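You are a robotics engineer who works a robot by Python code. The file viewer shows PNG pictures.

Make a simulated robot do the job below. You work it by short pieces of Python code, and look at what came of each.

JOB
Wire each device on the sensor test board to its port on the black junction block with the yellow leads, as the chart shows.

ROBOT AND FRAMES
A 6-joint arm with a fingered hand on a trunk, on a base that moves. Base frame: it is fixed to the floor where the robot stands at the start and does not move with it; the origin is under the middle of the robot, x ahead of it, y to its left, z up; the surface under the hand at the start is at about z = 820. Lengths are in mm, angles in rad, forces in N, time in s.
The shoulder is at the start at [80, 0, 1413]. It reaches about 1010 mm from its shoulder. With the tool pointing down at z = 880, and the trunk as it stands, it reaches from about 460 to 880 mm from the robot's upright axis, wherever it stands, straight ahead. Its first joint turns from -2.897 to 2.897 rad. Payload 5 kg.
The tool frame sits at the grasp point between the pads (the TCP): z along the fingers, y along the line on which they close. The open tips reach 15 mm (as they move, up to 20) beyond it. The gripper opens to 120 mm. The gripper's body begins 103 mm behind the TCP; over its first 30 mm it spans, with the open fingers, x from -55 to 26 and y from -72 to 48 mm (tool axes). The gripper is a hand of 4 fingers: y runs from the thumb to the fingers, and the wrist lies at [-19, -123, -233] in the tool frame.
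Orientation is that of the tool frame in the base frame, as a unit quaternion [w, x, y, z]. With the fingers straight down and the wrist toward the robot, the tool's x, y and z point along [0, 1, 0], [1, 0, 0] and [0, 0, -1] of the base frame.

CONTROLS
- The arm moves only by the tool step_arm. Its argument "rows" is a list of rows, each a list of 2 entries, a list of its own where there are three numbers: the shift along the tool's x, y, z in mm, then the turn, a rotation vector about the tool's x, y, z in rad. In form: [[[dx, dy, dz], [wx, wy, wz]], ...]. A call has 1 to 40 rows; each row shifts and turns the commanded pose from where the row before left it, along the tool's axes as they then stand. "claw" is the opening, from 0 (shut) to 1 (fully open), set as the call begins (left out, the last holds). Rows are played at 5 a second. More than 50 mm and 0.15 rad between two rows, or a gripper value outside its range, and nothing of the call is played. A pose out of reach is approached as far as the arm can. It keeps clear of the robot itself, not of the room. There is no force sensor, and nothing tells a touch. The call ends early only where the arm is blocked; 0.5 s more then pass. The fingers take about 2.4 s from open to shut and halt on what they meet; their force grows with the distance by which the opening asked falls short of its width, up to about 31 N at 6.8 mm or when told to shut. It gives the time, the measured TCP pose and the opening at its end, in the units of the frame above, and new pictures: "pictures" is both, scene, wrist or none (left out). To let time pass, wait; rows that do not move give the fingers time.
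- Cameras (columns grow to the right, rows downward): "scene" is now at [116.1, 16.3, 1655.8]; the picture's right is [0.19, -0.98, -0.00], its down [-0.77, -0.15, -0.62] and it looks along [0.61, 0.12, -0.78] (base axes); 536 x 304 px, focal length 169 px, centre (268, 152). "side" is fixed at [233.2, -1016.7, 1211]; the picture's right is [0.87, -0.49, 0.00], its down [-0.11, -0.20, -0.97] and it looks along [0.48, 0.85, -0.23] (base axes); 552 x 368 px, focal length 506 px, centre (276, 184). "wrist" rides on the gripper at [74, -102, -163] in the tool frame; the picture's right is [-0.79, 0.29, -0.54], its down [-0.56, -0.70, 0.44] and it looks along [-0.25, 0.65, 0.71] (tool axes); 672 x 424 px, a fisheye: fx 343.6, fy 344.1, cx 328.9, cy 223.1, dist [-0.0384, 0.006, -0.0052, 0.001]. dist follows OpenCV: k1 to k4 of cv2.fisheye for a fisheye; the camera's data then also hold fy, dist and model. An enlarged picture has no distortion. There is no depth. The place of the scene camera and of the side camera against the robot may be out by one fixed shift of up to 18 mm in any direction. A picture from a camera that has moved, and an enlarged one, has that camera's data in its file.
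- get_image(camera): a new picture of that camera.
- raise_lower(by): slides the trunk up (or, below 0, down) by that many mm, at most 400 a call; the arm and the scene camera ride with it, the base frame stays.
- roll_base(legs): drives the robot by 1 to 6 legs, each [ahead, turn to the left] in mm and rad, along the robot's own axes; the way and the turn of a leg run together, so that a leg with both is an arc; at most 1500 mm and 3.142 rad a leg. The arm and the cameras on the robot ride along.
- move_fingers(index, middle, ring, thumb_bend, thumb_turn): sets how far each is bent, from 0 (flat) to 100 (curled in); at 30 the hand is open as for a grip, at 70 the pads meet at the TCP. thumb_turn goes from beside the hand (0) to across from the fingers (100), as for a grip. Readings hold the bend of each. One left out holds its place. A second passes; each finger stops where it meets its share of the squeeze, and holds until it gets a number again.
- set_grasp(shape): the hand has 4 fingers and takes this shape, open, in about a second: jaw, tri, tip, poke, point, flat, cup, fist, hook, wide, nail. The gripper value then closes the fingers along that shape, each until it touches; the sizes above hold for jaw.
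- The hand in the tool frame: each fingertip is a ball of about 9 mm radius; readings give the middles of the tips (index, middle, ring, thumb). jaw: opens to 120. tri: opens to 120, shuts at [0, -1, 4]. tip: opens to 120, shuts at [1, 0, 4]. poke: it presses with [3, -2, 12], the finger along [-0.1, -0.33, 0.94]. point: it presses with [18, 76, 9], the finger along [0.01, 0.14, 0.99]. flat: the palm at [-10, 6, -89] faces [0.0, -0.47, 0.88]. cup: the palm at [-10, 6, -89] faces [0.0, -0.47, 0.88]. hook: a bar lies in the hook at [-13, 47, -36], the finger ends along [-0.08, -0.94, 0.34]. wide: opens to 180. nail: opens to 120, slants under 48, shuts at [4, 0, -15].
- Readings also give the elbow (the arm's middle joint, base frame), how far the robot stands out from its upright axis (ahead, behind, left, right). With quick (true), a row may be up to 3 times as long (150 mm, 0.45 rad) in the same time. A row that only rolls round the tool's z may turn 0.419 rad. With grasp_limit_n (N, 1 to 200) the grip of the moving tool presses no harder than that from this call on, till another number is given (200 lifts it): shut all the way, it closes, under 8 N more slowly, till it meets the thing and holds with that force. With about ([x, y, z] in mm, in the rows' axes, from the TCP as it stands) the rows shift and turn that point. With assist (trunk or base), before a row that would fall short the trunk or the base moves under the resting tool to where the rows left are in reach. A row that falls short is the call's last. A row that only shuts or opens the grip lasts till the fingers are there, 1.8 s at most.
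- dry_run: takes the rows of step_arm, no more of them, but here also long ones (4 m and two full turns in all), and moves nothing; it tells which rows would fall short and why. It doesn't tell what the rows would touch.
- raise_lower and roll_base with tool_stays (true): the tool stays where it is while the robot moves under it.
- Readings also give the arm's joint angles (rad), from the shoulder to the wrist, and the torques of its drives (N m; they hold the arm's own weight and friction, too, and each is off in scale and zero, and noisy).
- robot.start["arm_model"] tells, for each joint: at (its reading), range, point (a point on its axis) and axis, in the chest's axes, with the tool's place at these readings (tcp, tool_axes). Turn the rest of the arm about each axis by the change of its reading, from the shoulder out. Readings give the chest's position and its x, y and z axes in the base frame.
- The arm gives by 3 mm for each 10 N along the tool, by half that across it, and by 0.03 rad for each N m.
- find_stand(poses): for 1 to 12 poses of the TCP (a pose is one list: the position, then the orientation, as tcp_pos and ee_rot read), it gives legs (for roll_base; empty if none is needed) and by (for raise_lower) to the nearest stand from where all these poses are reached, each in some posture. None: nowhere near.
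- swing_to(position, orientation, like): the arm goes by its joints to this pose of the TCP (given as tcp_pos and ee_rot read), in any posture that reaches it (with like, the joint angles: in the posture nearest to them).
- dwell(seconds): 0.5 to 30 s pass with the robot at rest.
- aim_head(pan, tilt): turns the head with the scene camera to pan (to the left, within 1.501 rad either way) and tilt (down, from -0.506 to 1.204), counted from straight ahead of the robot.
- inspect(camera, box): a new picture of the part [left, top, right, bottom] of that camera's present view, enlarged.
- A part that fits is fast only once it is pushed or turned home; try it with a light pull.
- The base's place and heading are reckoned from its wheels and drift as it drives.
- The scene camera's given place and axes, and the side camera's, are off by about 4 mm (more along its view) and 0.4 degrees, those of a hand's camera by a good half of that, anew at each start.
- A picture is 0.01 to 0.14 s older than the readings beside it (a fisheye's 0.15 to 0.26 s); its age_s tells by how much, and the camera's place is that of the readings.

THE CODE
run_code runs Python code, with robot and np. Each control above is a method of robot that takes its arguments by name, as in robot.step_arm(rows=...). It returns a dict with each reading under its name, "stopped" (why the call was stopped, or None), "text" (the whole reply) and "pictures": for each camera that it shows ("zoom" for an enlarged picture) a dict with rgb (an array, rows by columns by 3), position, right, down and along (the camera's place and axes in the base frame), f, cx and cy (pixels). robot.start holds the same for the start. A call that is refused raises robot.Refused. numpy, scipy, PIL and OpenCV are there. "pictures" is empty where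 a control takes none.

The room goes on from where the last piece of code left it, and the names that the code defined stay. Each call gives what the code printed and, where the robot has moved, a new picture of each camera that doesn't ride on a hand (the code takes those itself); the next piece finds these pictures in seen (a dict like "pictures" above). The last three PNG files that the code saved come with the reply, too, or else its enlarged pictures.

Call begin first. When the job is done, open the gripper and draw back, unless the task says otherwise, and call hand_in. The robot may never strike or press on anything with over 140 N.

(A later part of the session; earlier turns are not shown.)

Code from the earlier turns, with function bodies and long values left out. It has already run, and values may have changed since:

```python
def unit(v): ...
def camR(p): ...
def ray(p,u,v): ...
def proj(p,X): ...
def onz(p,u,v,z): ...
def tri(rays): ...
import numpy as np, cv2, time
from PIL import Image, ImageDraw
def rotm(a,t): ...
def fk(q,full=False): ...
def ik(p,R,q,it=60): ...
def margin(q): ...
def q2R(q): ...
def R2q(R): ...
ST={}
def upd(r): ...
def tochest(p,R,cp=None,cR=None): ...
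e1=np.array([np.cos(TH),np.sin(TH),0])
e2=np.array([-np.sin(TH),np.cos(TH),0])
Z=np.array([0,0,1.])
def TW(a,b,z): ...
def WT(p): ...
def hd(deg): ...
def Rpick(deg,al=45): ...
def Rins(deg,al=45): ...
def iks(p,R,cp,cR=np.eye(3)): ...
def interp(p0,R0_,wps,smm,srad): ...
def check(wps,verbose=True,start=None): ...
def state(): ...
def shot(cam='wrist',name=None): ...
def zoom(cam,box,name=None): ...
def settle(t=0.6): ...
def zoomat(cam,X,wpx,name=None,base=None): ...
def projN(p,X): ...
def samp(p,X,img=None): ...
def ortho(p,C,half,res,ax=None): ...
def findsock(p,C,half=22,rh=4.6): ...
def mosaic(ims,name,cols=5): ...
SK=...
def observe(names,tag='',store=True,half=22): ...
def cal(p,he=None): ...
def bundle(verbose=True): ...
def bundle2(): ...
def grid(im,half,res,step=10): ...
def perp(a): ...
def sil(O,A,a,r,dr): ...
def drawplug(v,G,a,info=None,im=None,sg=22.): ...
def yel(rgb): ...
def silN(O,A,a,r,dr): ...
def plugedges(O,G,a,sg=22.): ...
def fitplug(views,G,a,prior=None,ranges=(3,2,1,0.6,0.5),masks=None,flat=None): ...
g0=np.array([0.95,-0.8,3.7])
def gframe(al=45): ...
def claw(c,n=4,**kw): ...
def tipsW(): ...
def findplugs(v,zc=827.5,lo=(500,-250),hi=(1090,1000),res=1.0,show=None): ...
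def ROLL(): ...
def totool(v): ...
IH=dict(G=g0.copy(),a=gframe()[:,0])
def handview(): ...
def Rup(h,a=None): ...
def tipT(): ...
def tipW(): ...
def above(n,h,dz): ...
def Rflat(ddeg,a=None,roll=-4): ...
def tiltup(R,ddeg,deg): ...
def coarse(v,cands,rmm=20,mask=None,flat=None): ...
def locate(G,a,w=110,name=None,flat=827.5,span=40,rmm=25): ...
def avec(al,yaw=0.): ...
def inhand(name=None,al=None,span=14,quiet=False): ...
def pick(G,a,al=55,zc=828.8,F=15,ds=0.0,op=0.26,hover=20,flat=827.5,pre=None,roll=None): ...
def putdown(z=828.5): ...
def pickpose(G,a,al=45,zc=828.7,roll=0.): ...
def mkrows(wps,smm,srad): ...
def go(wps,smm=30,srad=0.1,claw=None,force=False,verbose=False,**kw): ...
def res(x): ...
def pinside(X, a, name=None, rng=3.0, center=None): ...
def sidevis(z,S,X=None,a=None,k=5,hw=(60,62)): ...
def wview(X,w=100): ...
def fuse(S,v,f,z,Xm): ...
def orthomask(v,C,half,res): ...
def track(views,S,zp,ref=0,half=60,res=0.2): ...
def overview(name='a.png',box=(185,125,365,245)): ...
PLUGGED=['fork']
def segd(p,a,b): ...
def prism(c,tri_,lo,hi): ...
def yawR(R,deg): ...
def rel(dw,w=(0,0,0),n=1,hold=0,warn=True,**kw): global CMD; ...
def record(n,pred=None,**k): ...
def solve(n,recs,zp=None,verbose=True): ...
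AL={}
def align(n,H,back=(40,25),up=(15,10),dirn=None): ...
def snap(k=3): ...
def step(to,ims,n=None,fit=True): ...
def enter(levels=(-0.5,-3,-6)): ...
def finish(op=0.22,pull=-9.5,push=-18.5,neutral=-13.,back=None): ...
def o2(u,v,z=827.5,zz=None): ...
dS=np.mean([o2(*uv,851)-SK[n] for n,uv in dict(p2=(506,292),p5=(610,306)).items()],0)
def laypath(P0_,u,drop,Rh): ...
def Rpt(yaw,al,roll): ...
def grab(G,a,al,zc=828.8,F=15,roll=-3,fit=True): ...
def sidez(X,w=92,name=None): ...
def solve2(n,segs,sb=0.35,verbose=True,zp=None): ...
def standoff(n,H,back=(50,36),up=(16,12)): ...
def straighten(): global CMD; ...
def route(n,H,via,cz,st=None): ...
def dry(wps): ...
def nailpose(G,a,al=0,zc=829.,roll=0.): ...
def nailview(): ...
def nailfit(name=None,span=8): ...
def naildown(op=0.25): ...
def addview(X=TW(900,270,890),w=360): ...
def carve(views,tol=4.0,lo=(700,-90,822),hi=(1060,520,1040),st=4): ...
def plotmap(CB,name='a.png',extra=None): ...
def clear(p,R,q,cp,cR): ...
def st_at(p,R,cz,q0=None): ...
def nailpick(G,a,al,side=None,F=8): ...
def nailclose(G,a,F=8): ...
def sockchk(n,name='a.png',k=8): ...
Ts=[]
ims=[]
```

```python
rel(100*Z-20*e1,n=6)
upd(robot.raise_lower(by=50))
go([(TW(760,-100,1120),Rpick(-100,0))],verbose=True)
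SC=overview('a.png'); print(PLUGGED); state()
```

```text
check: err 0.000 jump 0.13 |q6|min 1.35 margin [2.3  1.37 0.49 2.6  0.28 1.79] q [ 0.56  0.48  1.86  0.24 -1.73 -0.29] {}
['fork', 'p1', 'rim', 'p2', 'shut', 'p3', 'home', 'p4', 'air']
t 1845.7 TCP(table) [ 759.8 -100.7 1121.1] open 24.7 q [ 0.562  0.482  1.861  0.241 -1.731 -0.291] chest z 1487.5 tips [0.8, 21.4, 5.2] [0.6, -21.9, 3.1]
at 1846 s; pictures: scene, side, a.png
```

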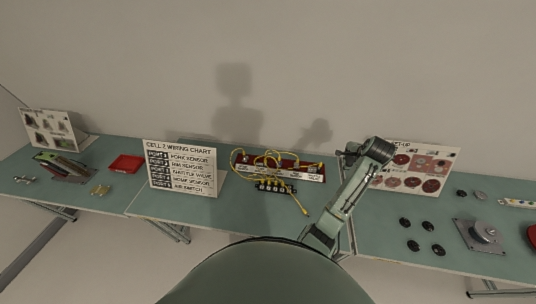

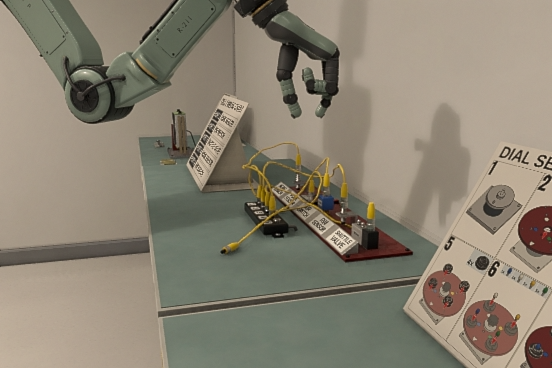

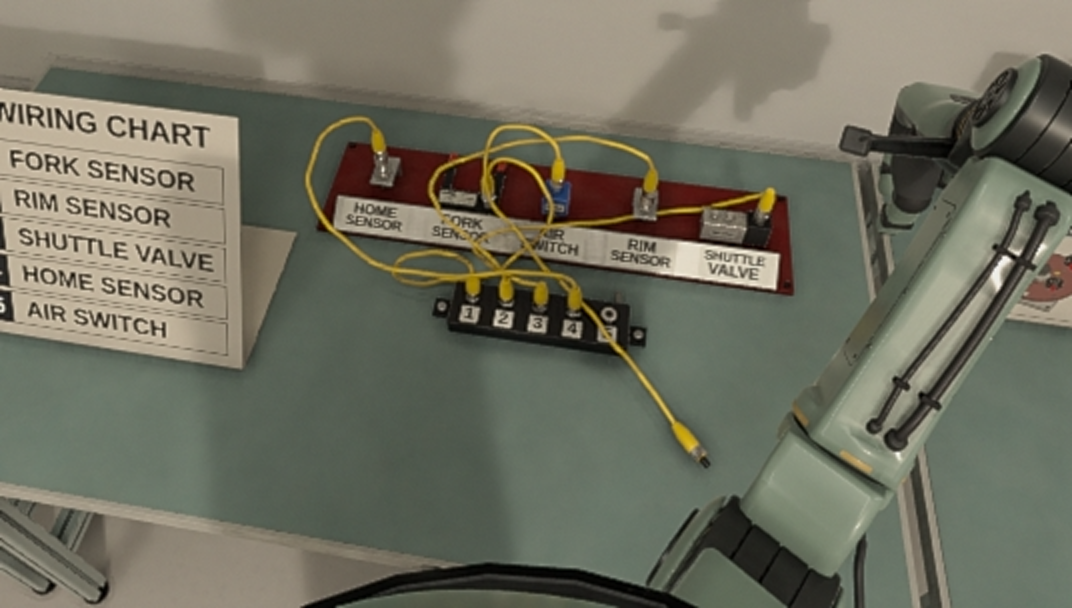

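```python
rear=o2(675,425)-dS; fr=o2(709,466)-dS; print(WT(rear),WT(fr)); aL=unit(fr-rear); GL=rear+22*aL; print(WT(GL),np.degrees(np.arctan2(aL@e2,aL@e1)))
for al in (55,52,48):
  for dy in (0,6):
    p,R=pickpose(GL,rotm(Z,np.radians(dy))@aL,al=al,roll=-4)
    print(al,dy,end=' '); check([(TW(660,0,1050),Rpick(-120,35)),(p+120*Z,R),(p,R)]); print('    cam',np.round(WT(p+R@np.array([74,-102,-163.]))))
```

```text
[657.233  41.362 827.238] [617.276   5.645 827.238]
[640.831  26.7   827.238] -138.20759550143367
55 0 check: err 0.000 jump 0.13 |q6|min 1.64 margin [2.35 1.28 0.47 1.75 0.19 2.24] q [-0.17  0.3   1.   -1.06 -1.64  0.76] {'table': (-1, 'idx'), 'parts': (11, 'block:cam'), 'sock': (40, 'p2:cam'), 'cable': (9, 'wrist')}
    cam [702. 223. 863.]
55 6 check: err 0.000 jump 0.12 |q6|min 1.58 margin [2.35 1.27 0.47 1.75 0.26 2.31] q [-0.18  0.23  1.09 -1.09 -1.58  0.69] {'table': (-1, 'idx'), 'parts': (29, 'block:idxK'), 'sock': (46, 'p4:palm'), 'cable': (31, 'wrist')}
    cam [681. 228. 863.]
52 0 check: err 0.000 jump 0.12 |q6|min 1.63 margin [2.35 1.28 0.47 1.78 0.2  2.25] q [-0.16  0.27  1.07 -1.03 -1.63  0.75] {'table': (-1, 'idx'), 'parts': (17, 'block:cam'), 'sock': (40, 'p3:cam'), 'cable': (16, 'wrist')}
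    cam [701. 221. 872.]
52 6 check: err 0.000 jump 0.12 |q6|min 1.56 margin [2.35 1.27 0.47 1.78 0.27 2.32] q [-0.17  0.21  1.16 -1.06 -1.56  0.69] {'table': (-1, 'idx'), 'parts': (34, 'block:idxK'), 'sock': (52, 'p4:palm'), 'cable': (36, 'wrist')}
    cam [680. 226. 872.]
48 0 check: err 0.000 jump 0.12 |q6|min 1.61 margin [2.35 1.28 0.47 1.82 0.21 2.25] q [-0.14  0.23  1.16 -1.   -1.61  0.75] {'table': (-1, 'idx'), 'parts': (26, 'block:cam'), 'sock': (41, 'p3:cam'), 'cable': (27, 'wrist')}
    cam [699. 219. 884.]
48 6 check: err 0.000 jump 0.12 |q6|min 1.54 margin [2.35 1.27 0.47 1.83 0.28 2.32] q [-0.15  0.17  1.24 -1.01 -1.54  0.68] {'table': (-1, 'idx'), 'parts': (42, 'block:cam'), 'cable': (45, 'wrist')}
    cam [679. 224. 884.]
at 1846 s; pictures: none, as the robot has not moved
```

```python
p,R=pickpose(GL,rotm(Z,np.radians(3))@aL,al=54,roll=-4)
go([(TW(660,0,1050),Rpick(-120,35)),(p+130*Z-10*e1,R),(p+55*Z-5*e1,R)],claw=0.26,verbose=True); settle(0.8)
G,a,im,inf=locate(GL,aL,name='a.png'); 
p,R=pickpose(G,a,al=54,roll=-4); check([(p+20*Z,R),(p,R)])
Image.fromarray(shot('wrist')['rgb']).save('b.png'); sidez(TW(700,120,890),w=130,name='c.png');
```

```text
check: err 0.000 jump 0.12 |q6|min 1.69 margin [2.35 1.28 0.47 1.75 0.21 2.45] q [-0.17  0.2   1.31 -1.08 -1.7   0.56] {'table': (54, 'idx'), 'sock': (59, 'p2:cam'), 'cable': (42, 'cam')}
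plug [642.9  28.4 826.6] dir -138.1 sc 79 [10, 10, 18, 18, 21, 7] 0.033
check: err 0.000 jump 0.11 |q6|min 1.63 margin [2.69 1.39 0.98 1.8  0.32 2.24] q [-0.17  0.29  1.01 -1.05 -1.63  0.76] {'table': (-1, 'idx'), 'parts': (12, 'block:cam'), 'sock': (39, 'p2:cam'), 'cable': (10, 'wrist')}
at 1850 s; pictures: scene, side, a.png, b.png, c.png
```

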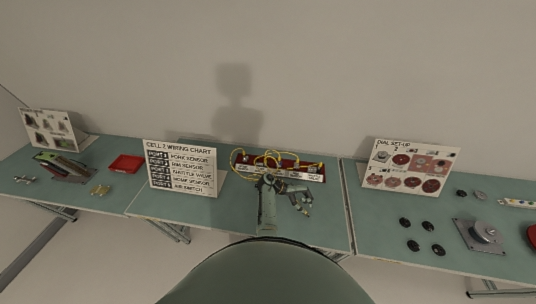

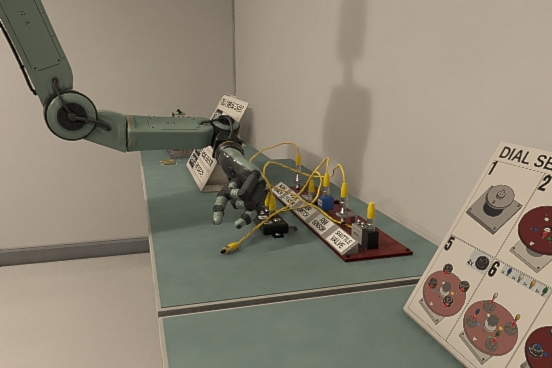

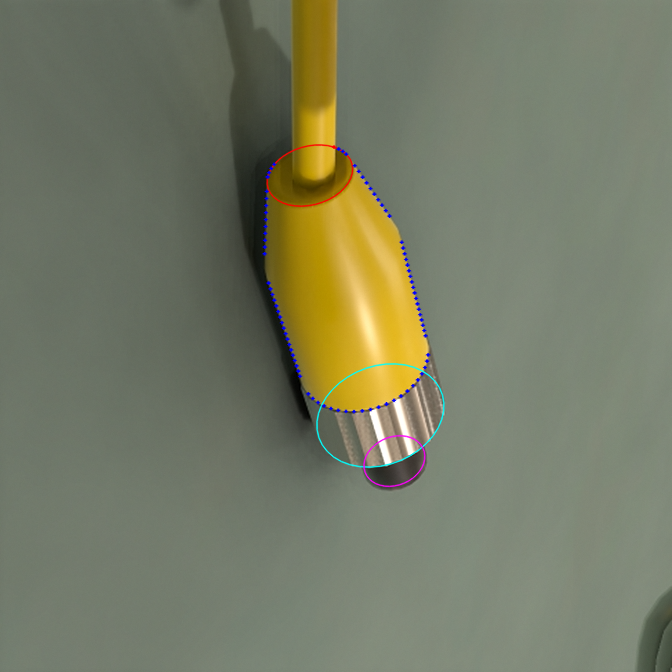

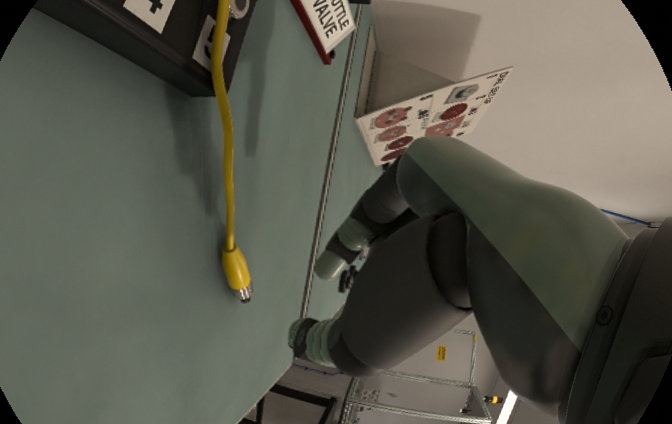

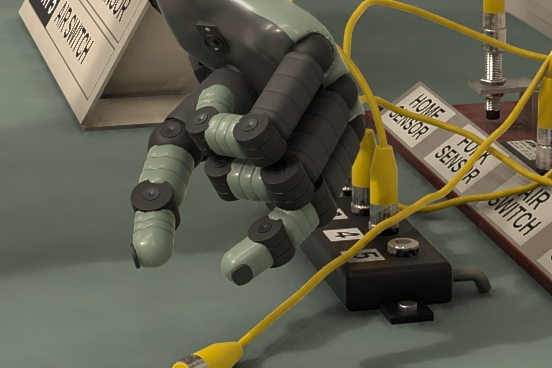

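```python
ims=pick(G,a,al=54,ds=0.7)
mosaic([cv2.resize(i,(450,450)) for i in ims],'a.png',3); state()
```

```text
plug [643.1  29.5 827.2] dir -138.3 sc 78 [10, 10, 18, 18, 21, 7] 0.033
down [[657.6, 11.2, 828.9], [624.4, 48.9, 829.3]] [-0.44, 17.99, 0.49, 8.01, -1.32, -0.92, 0.08]
inhand G [ 2.98 -2.93  5.26] rel g0 (along,y,up) [ 0.3 -1.9 -2.7] alpha 57.1 yaw -0.7 [10, 10, 8, 11, 0, 8] 0.019 open 6.9
inhand G [ 2.94 -2.75  4.95] rel g0 (along,y,up) [ 0.  -1.8 -2.5] alpha 57.0 yaw -1.6 [10, 10, 9, 11, 0, 8] 0.019 open 8.4
t 1862.3 TCP(table) [643.6  29.5 845.2] open 8.4 q [-0.171  0.279  1.075 -1.054 -1.662  0.719] chest z 1487.8 tips [2.1, 12.9, 6.1] [0.1, -16.2, 3.0]
at 1862 s; pictures: scene, side, a.png
```

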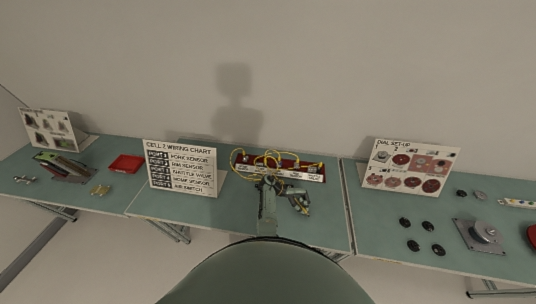

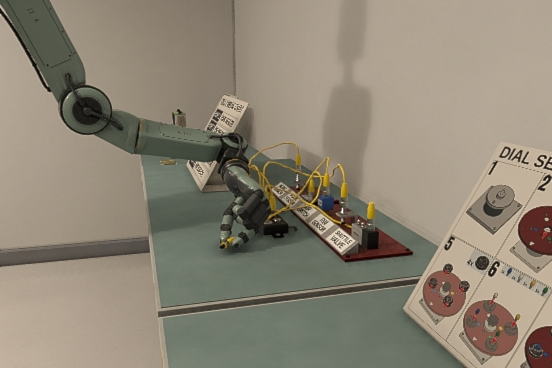

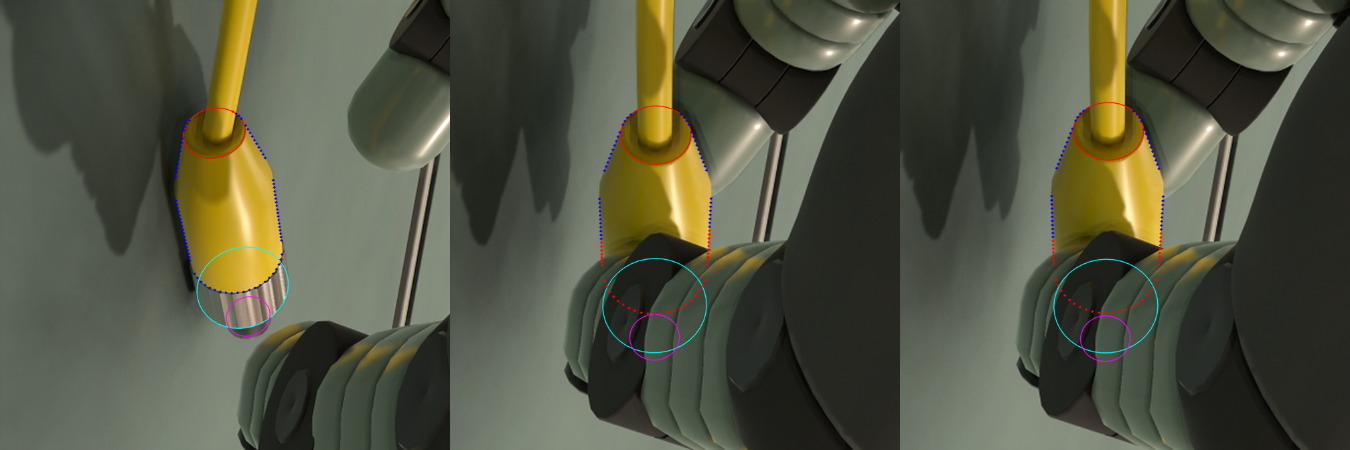

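```python
H=62; R=ST['R'].copy()
p,Rp=above('p5',H,50); p0,_=above('p5',H,0)
wps=[(TW(640,25,930),R),(TW(680,40,1030),Rpick(-118,12)),(TW(735,70,1040),Rins(70,65)),(p-40*hd(H),Rp)]
check(wps+[(p0+3*Z,Rp),(p0-14*Z,Rp)])
go(wps[:2],smm=10,srad=0.05); settle(0.5); inhand(span=4)
go(wps[2:3],smm=10,srad=0.05); settle(0.5); inhand(span=4)
p,Rp=above('p5',H,50); go((p-40*hd(H),Rp),smm=8,srad=0.04); settle(0.8); inhand(span=4)
SC=overview('a.png'); Image.fromarray(shot('wrist')['rgb']).save('b.png'); sidez(TW(820,150,900),w=150,name='c.png'); state()
```

```text
check: err 0.000 jump 0.10 |q6|min 0.77 margin [2.44 1.13 0.42 1.77 0.22 2.34] q [ 0.26 -0.01  1.61  0.34 -0.77  0.34] {'table': (29, 'idx'), 'parts': (10, 'block:thb'), 'sock': (9, 'p5:thb'), 'cable': (19, 'thb')}
inhand G [ 2.94 -2.41  5.1 ] rel g0 (along,y,up) [ 0.  -1.4 -2.6] alpha 54.8 yaw -1.4 [10, 10, 10, 11, 0, 7] 0.024 open 8.4
inhand G [ 3.   -2.43  5.01] rel g0 (along,y,up) [-0.1 -1.4 -2.6] alpha 54.6 yaw -0.7 [9, 10, 6, 10, 0, 7] 0.036 open 8.4
inhand G [ 2.96 -2.37  5.13] rel g0 (along,y,up) [ 0.  -1.4 -2.6] alpha 54.1 yaw -0.6 [9, 10, 11, 10, 0, 6] 0.022 open 8.4
t 1876.7 TCP(table) [749.1  83.2 935.2] open 8.4 q [ 0.387 -0.026  1.801  0.431 -0.993  0.284] chest z 1487.8 tips [2.1, 12.9, 6.1] [0.1, -16.2, 3.0]
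at 1877 s; pictures: scene, side, a.png, b.png, c.png
```

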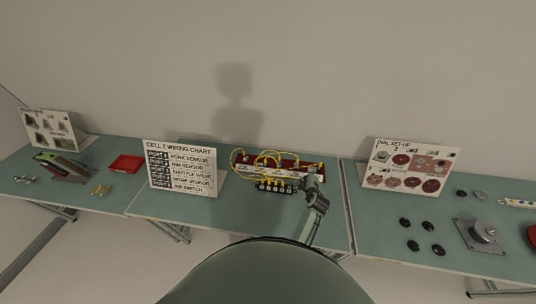

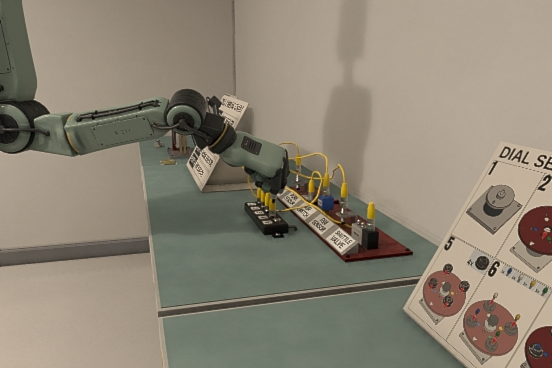

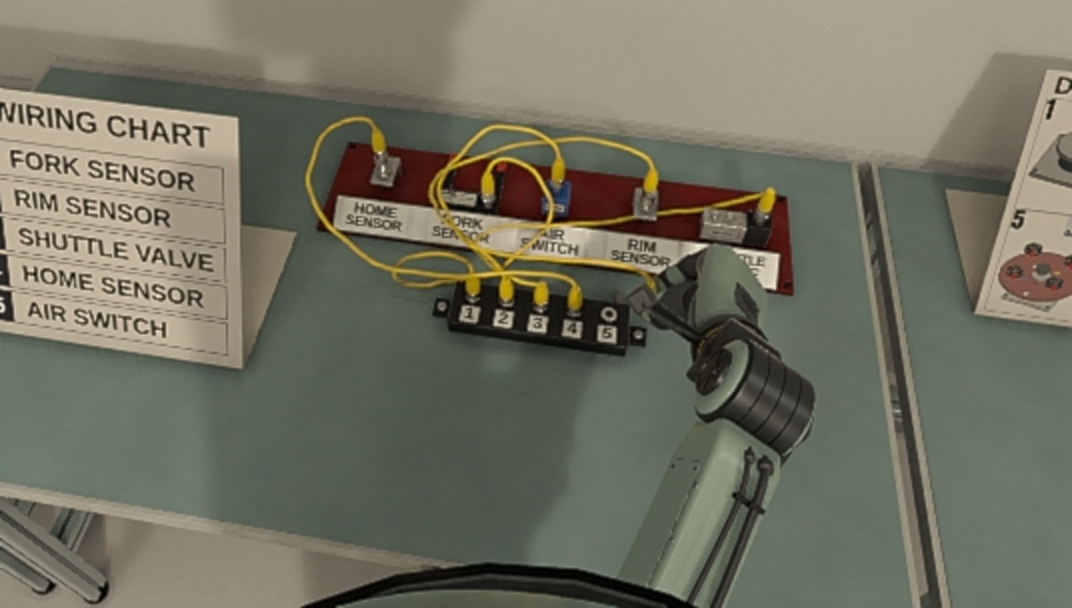

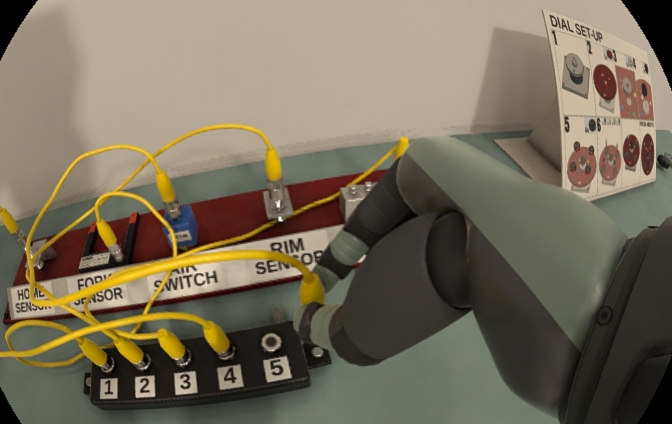

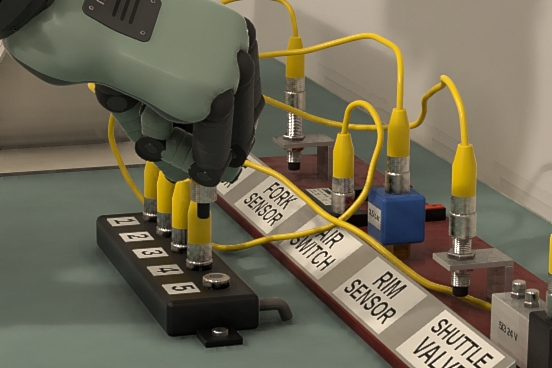

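```python
BIAS=np.array([0.28,0.9,0.45])
align('p5',62)
```

```text
0 tip-S [-15.94 -36.    15.75] cmd [-16.4 -36.7  15. ] sock True side 0.57 res 0.05 feat 29 al 54.2 [9, 10, 11, 11, 0, 7] dtip [-0. -0.  0.] axis [-0.008  0.006]
1 tip-S [ -9.09 -23.33  10.  ] cmd [ -9.3 -23.5  10. ] sock True side 0.63 res 0.11 feat 29 al 54.2 [9, 10, 11, 11, 0, 7] dtip [0.  0.  0.1] axis [-0.007  0.006]
2 tip-S [-0.32 -0.2   3.52] cmd [-0.3 -0.2  3.5] sock False side 0.74 res 0.16 feat 15 al 54.0 [9, 10, 11, 11, 0, 7] dtip [-0.   0.  -0.1] axis [-0.007  0.004]
  bias [0.17 0.84 0.51] depth 0.57 cost/obs 0.24
at 1883 s; pictures: scene, side, a.png
```

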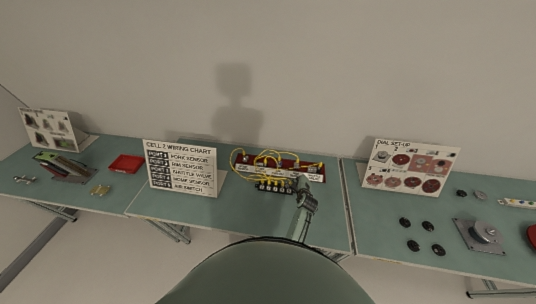

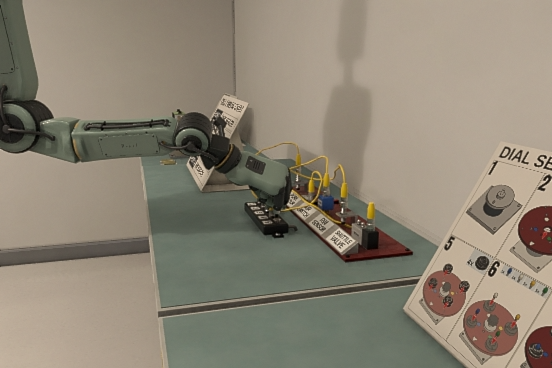

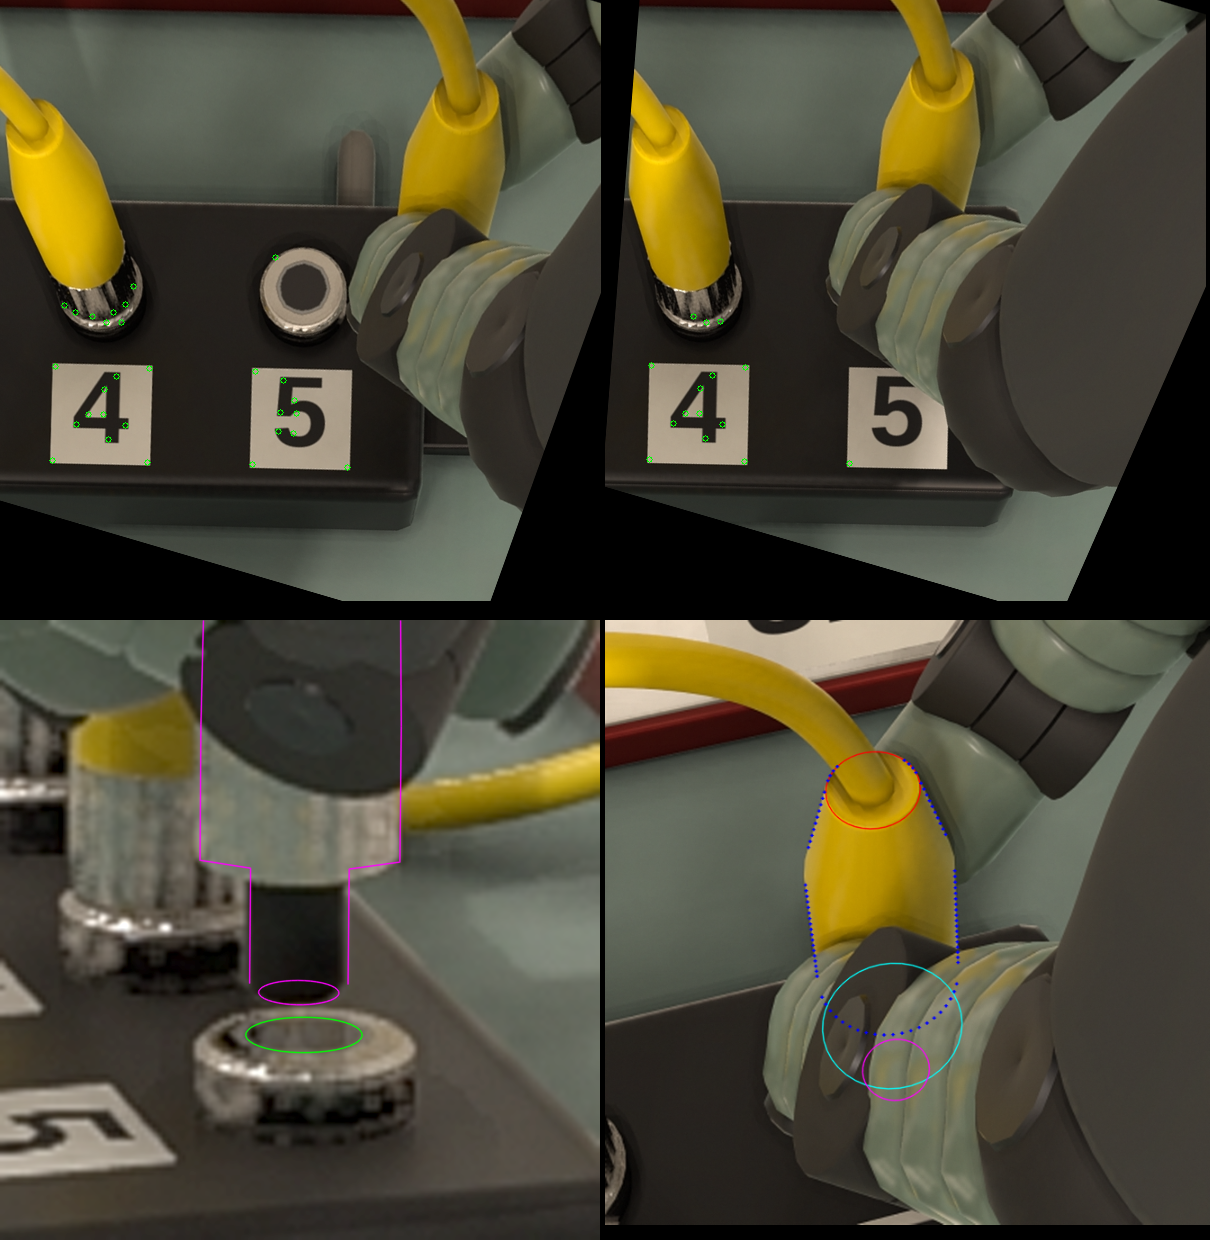

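```python
enter()
```

```text
cmd -0.5 dz read -0.3 tq [-1.  -0.6 -0.1] ih [-0.2 -1.2 -2.7] al 54.6 yaw -1.0
cmd -3.0 dz read -1.0 tq [-1.3 -1.3 -0.4] ih [-0.5 -1.  -2.8] al 54.8 yaw -1.2
cmd -6.0 dz read -4.1 tq [-2.4 -2.6 -0.8] ih [-0.8 -1.  -2.8] al 55.0 yaw -1.8
at 1888 s; pictures: scene, side, a.png
```

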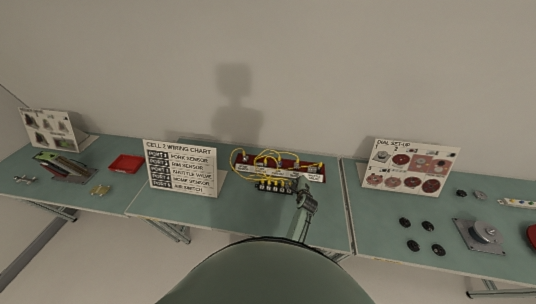

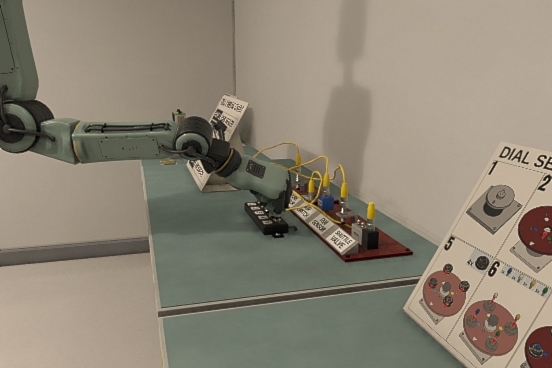

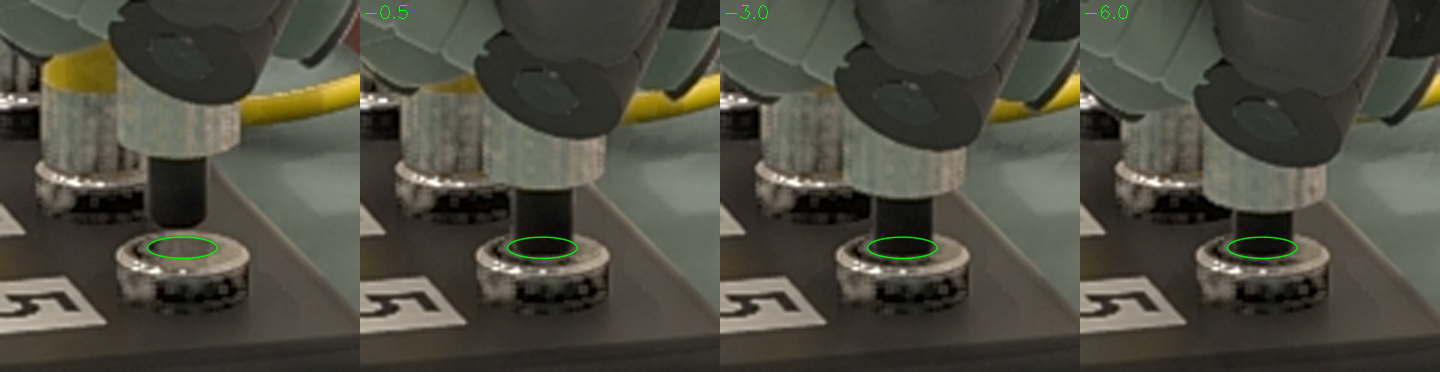

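```python
ims=[]
for l in (-10,-14,-17.5,-20.5):
    step(l,ims)
    if IH['al']<42: break
mosaic(ims,'a.png',4)
```

```text
cmd -10.0 dz read -6.0 tq [-3.5 -3.5 -1.4] ih [-1.1 -1.  -2.8] al 54.8 yaw -2.5
cmd -14.0 dz read -8.5 tq [-5.9 -5.7 -2. ] ih [-1.7 -0.8 -3.1] al 54.1 yaw -3.9
cmd -17.5 dz read -12.6 tq [-4.5 -4.7 -1.5] ih [-1.6 -1.3 -3.1] al 54.2 yaw -2.7
cmd -20.5 dz read -13.0 tq [-6.7 -6.4 -2.2] ih [-2.  -1.3 -3.1] al 54.1 yaw -2.2
at 1894 s; pictures: scene, side, a.png
```

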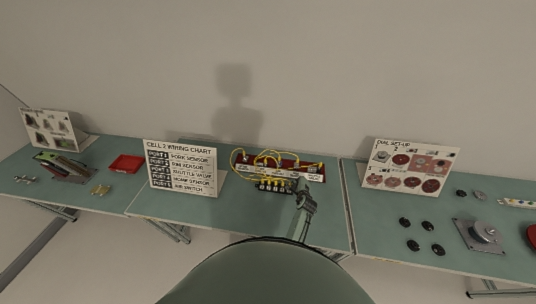

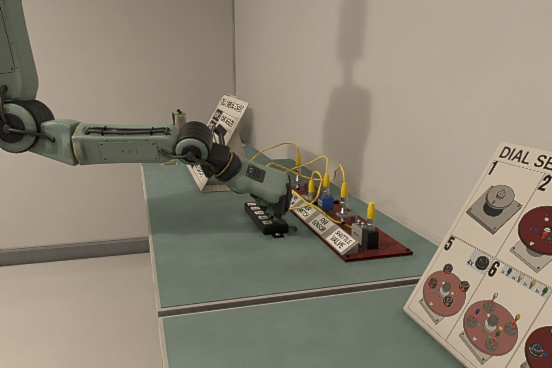

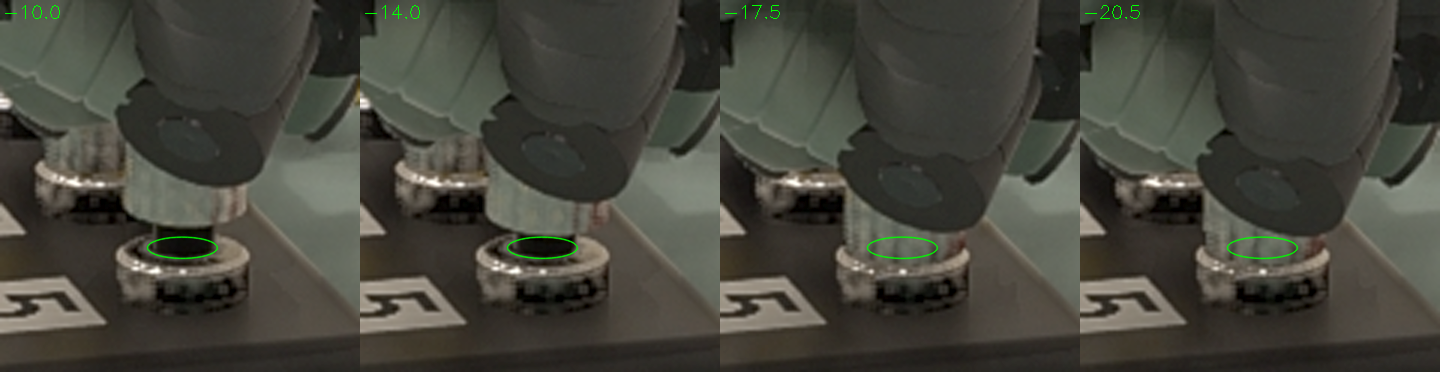

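```python
finish(pull=-9.5,push=-20,neutral=-13.5)
rel(110*Z-30*e2,n=6)
go([(TW(700,-100,1150),Rpick(-100,0))],verbose=True); claw(0.6,n=6); settle(5)
tiles=[]
for n in ['p1','p2','p3','p4','p5','home','fork','air','rim','shut']:
    z=sidez(SK[n]); u,v=proj(z,SK[n]); x0,y0=int(u)-36,int(v)-62
    im=cv2.resize(z['rgb'][y0:y0+90,x0:x0+72],None,fx=4,fy=4,interpolation=cv2.INTER_CUBIC)
    uv=(np.array([u,v])-[x0,y0]+0.5)*4-0.5; cv2.drawMarker(im,tuple(int(k) for k in uv),(0,255,0),0,8,1); cv2.putText(im,n,(4,20),0,0.7,(0,255,0),2); tiles.append(im)
mosaic(tiles,'a.png',5)
z=zoom('scene',(135,125,335,215)); Image.fromarray(cv2.resize(z['rgb'],None,fx=2.6,fy=2.6,interpolation=cv2.INTER_CUBIC)).save('b.png'); state()
```

```text
cmd -9.5 dz read -10.3 tq [0.7 0.8 0.4] ih [-0.  -1.5 -2.6] al 54.6 yaw 0.1
cmd -20.0 dz read -13.1 tq [-6.4 -5.4 -1.8] ih [-2.3 -1.9 -3.2] al 53.9 yaw -1.3
cmd -13.5 dz read -10.4 tq [-0.7 -1.9 -0.2] ih [-2.3 -1.9 -3.2] al 53.9 yaw -1.3
check: err 0.000 jump 0.07 |q6|min 1.42 margin [2.23 1.27 0.5  2.4  0.12 2.71] q [ 0.63  0.44  2.06  0.29 -1.89 -0.29] {}
t 1918.1 TCP(table) [ 699.3 -100.4 1150.3] open 68.9 q [ 0.635  0.44   2.056  0.297 -1.892 -0.293] chest z 1487.7 tips [0.4, 44.1, 5.1] [0.3, -45.5, 3.6]
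at 1918 s; pictures: scene, side, a.png, b.png
```

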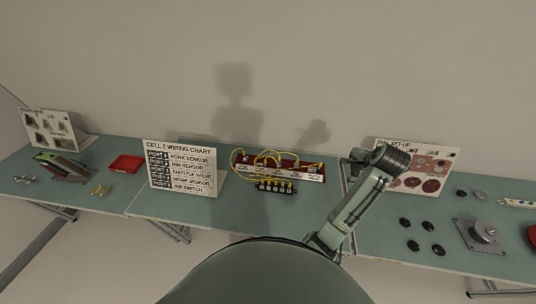

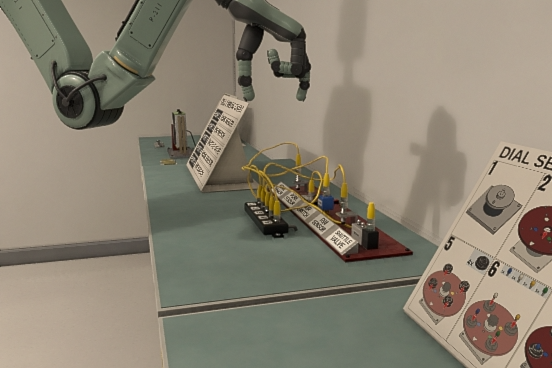

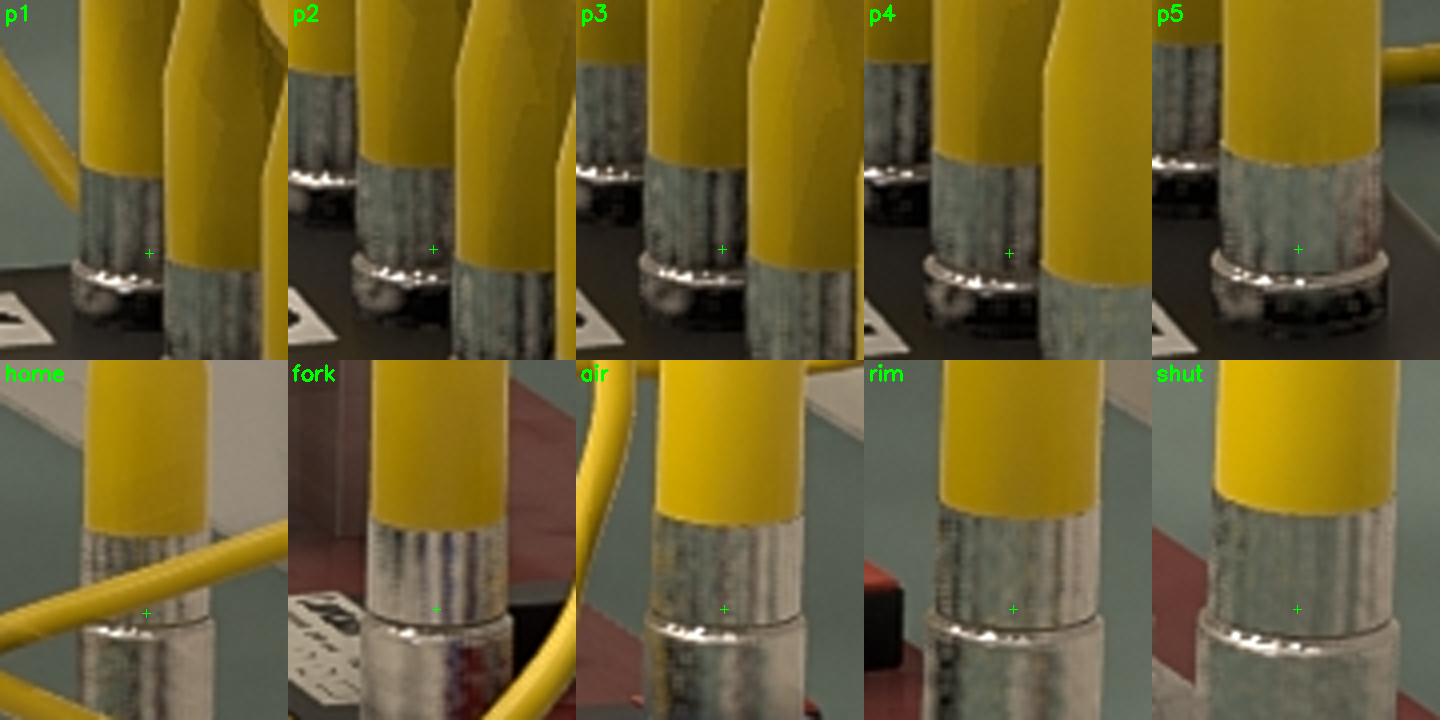

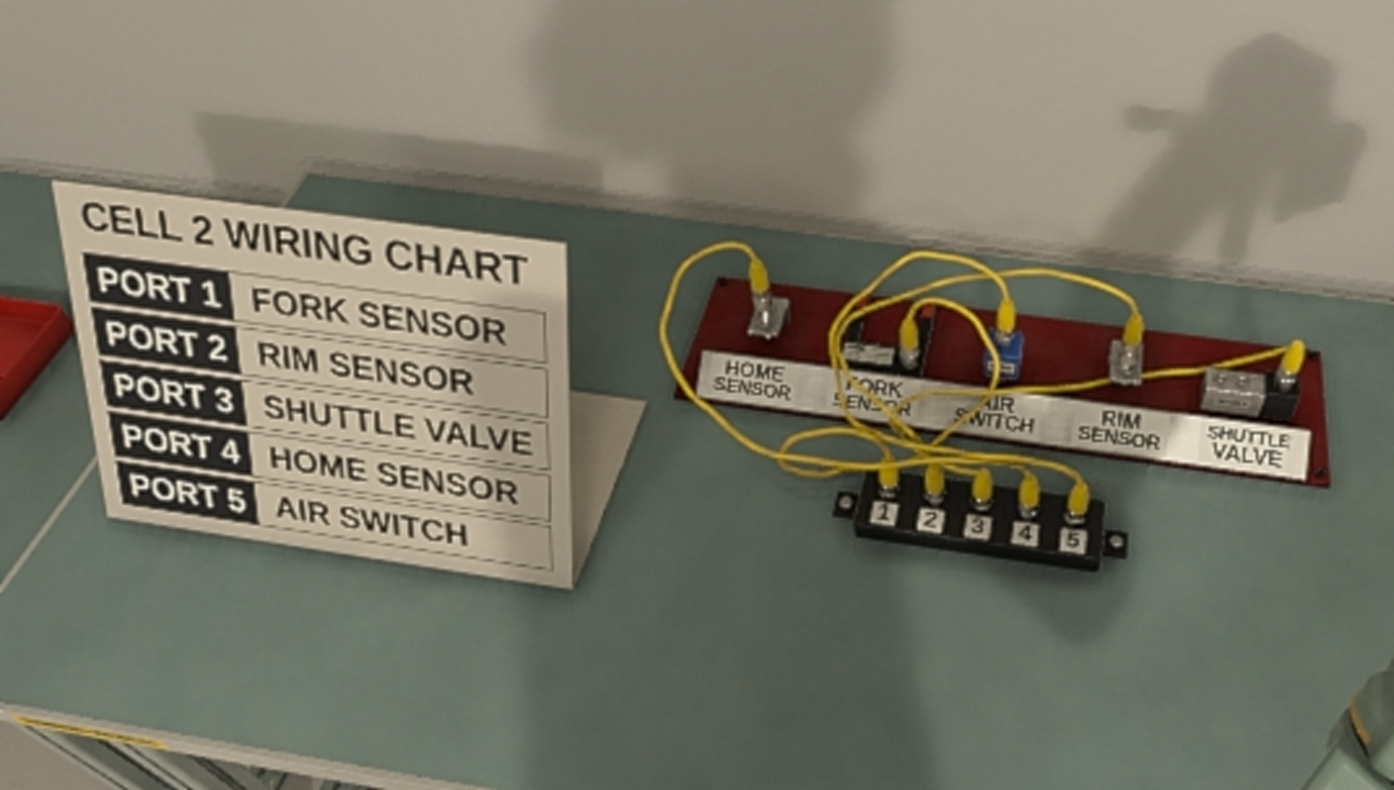

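```python
before=sidez(TW(860,190,890),w=170)['rgb']
claw(1.0,n=8); settle(10)
after=sidez(TW(860,190,890),w=170)['rgb']
mosaic([before,after],'a.png',2); state()
```

```text
t 1934.8 TCP(table) [ 699.3 -100.4 1150.3] open 107.9 q [ 0.635  0.44   2.056  0.297 -1.892 -0.293] chest z 1487.7 tips [0.0, 68.0, 2.8] [0.5, -69.8, 1.9]
at 1935 s; pictures: scene, side, a.png
```

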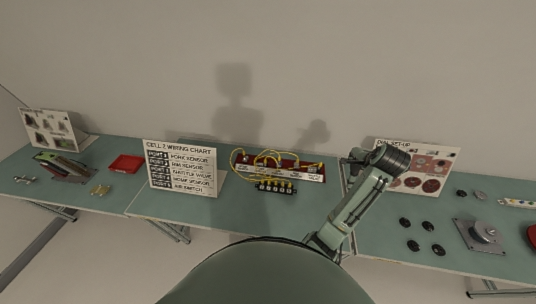

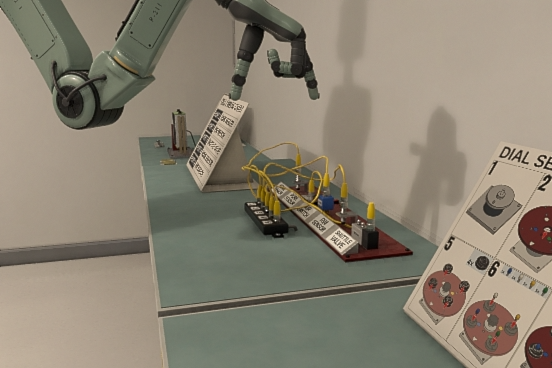

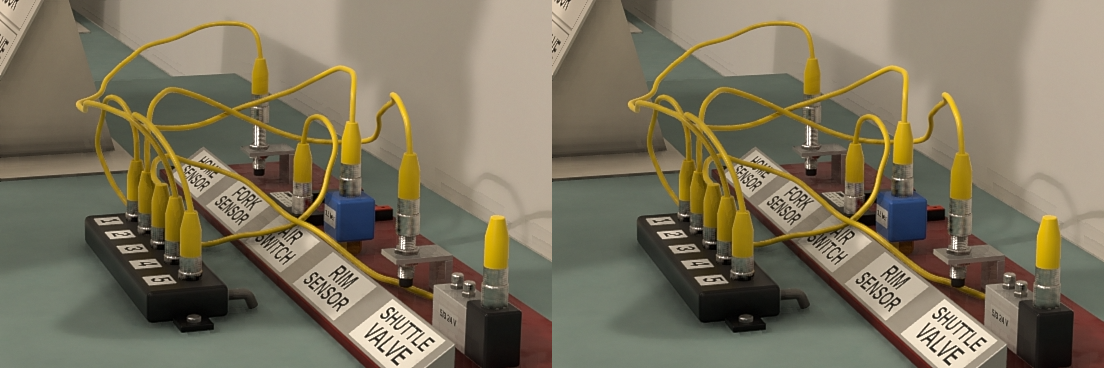

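Request:
hand_in()

```text
Handed in.
```

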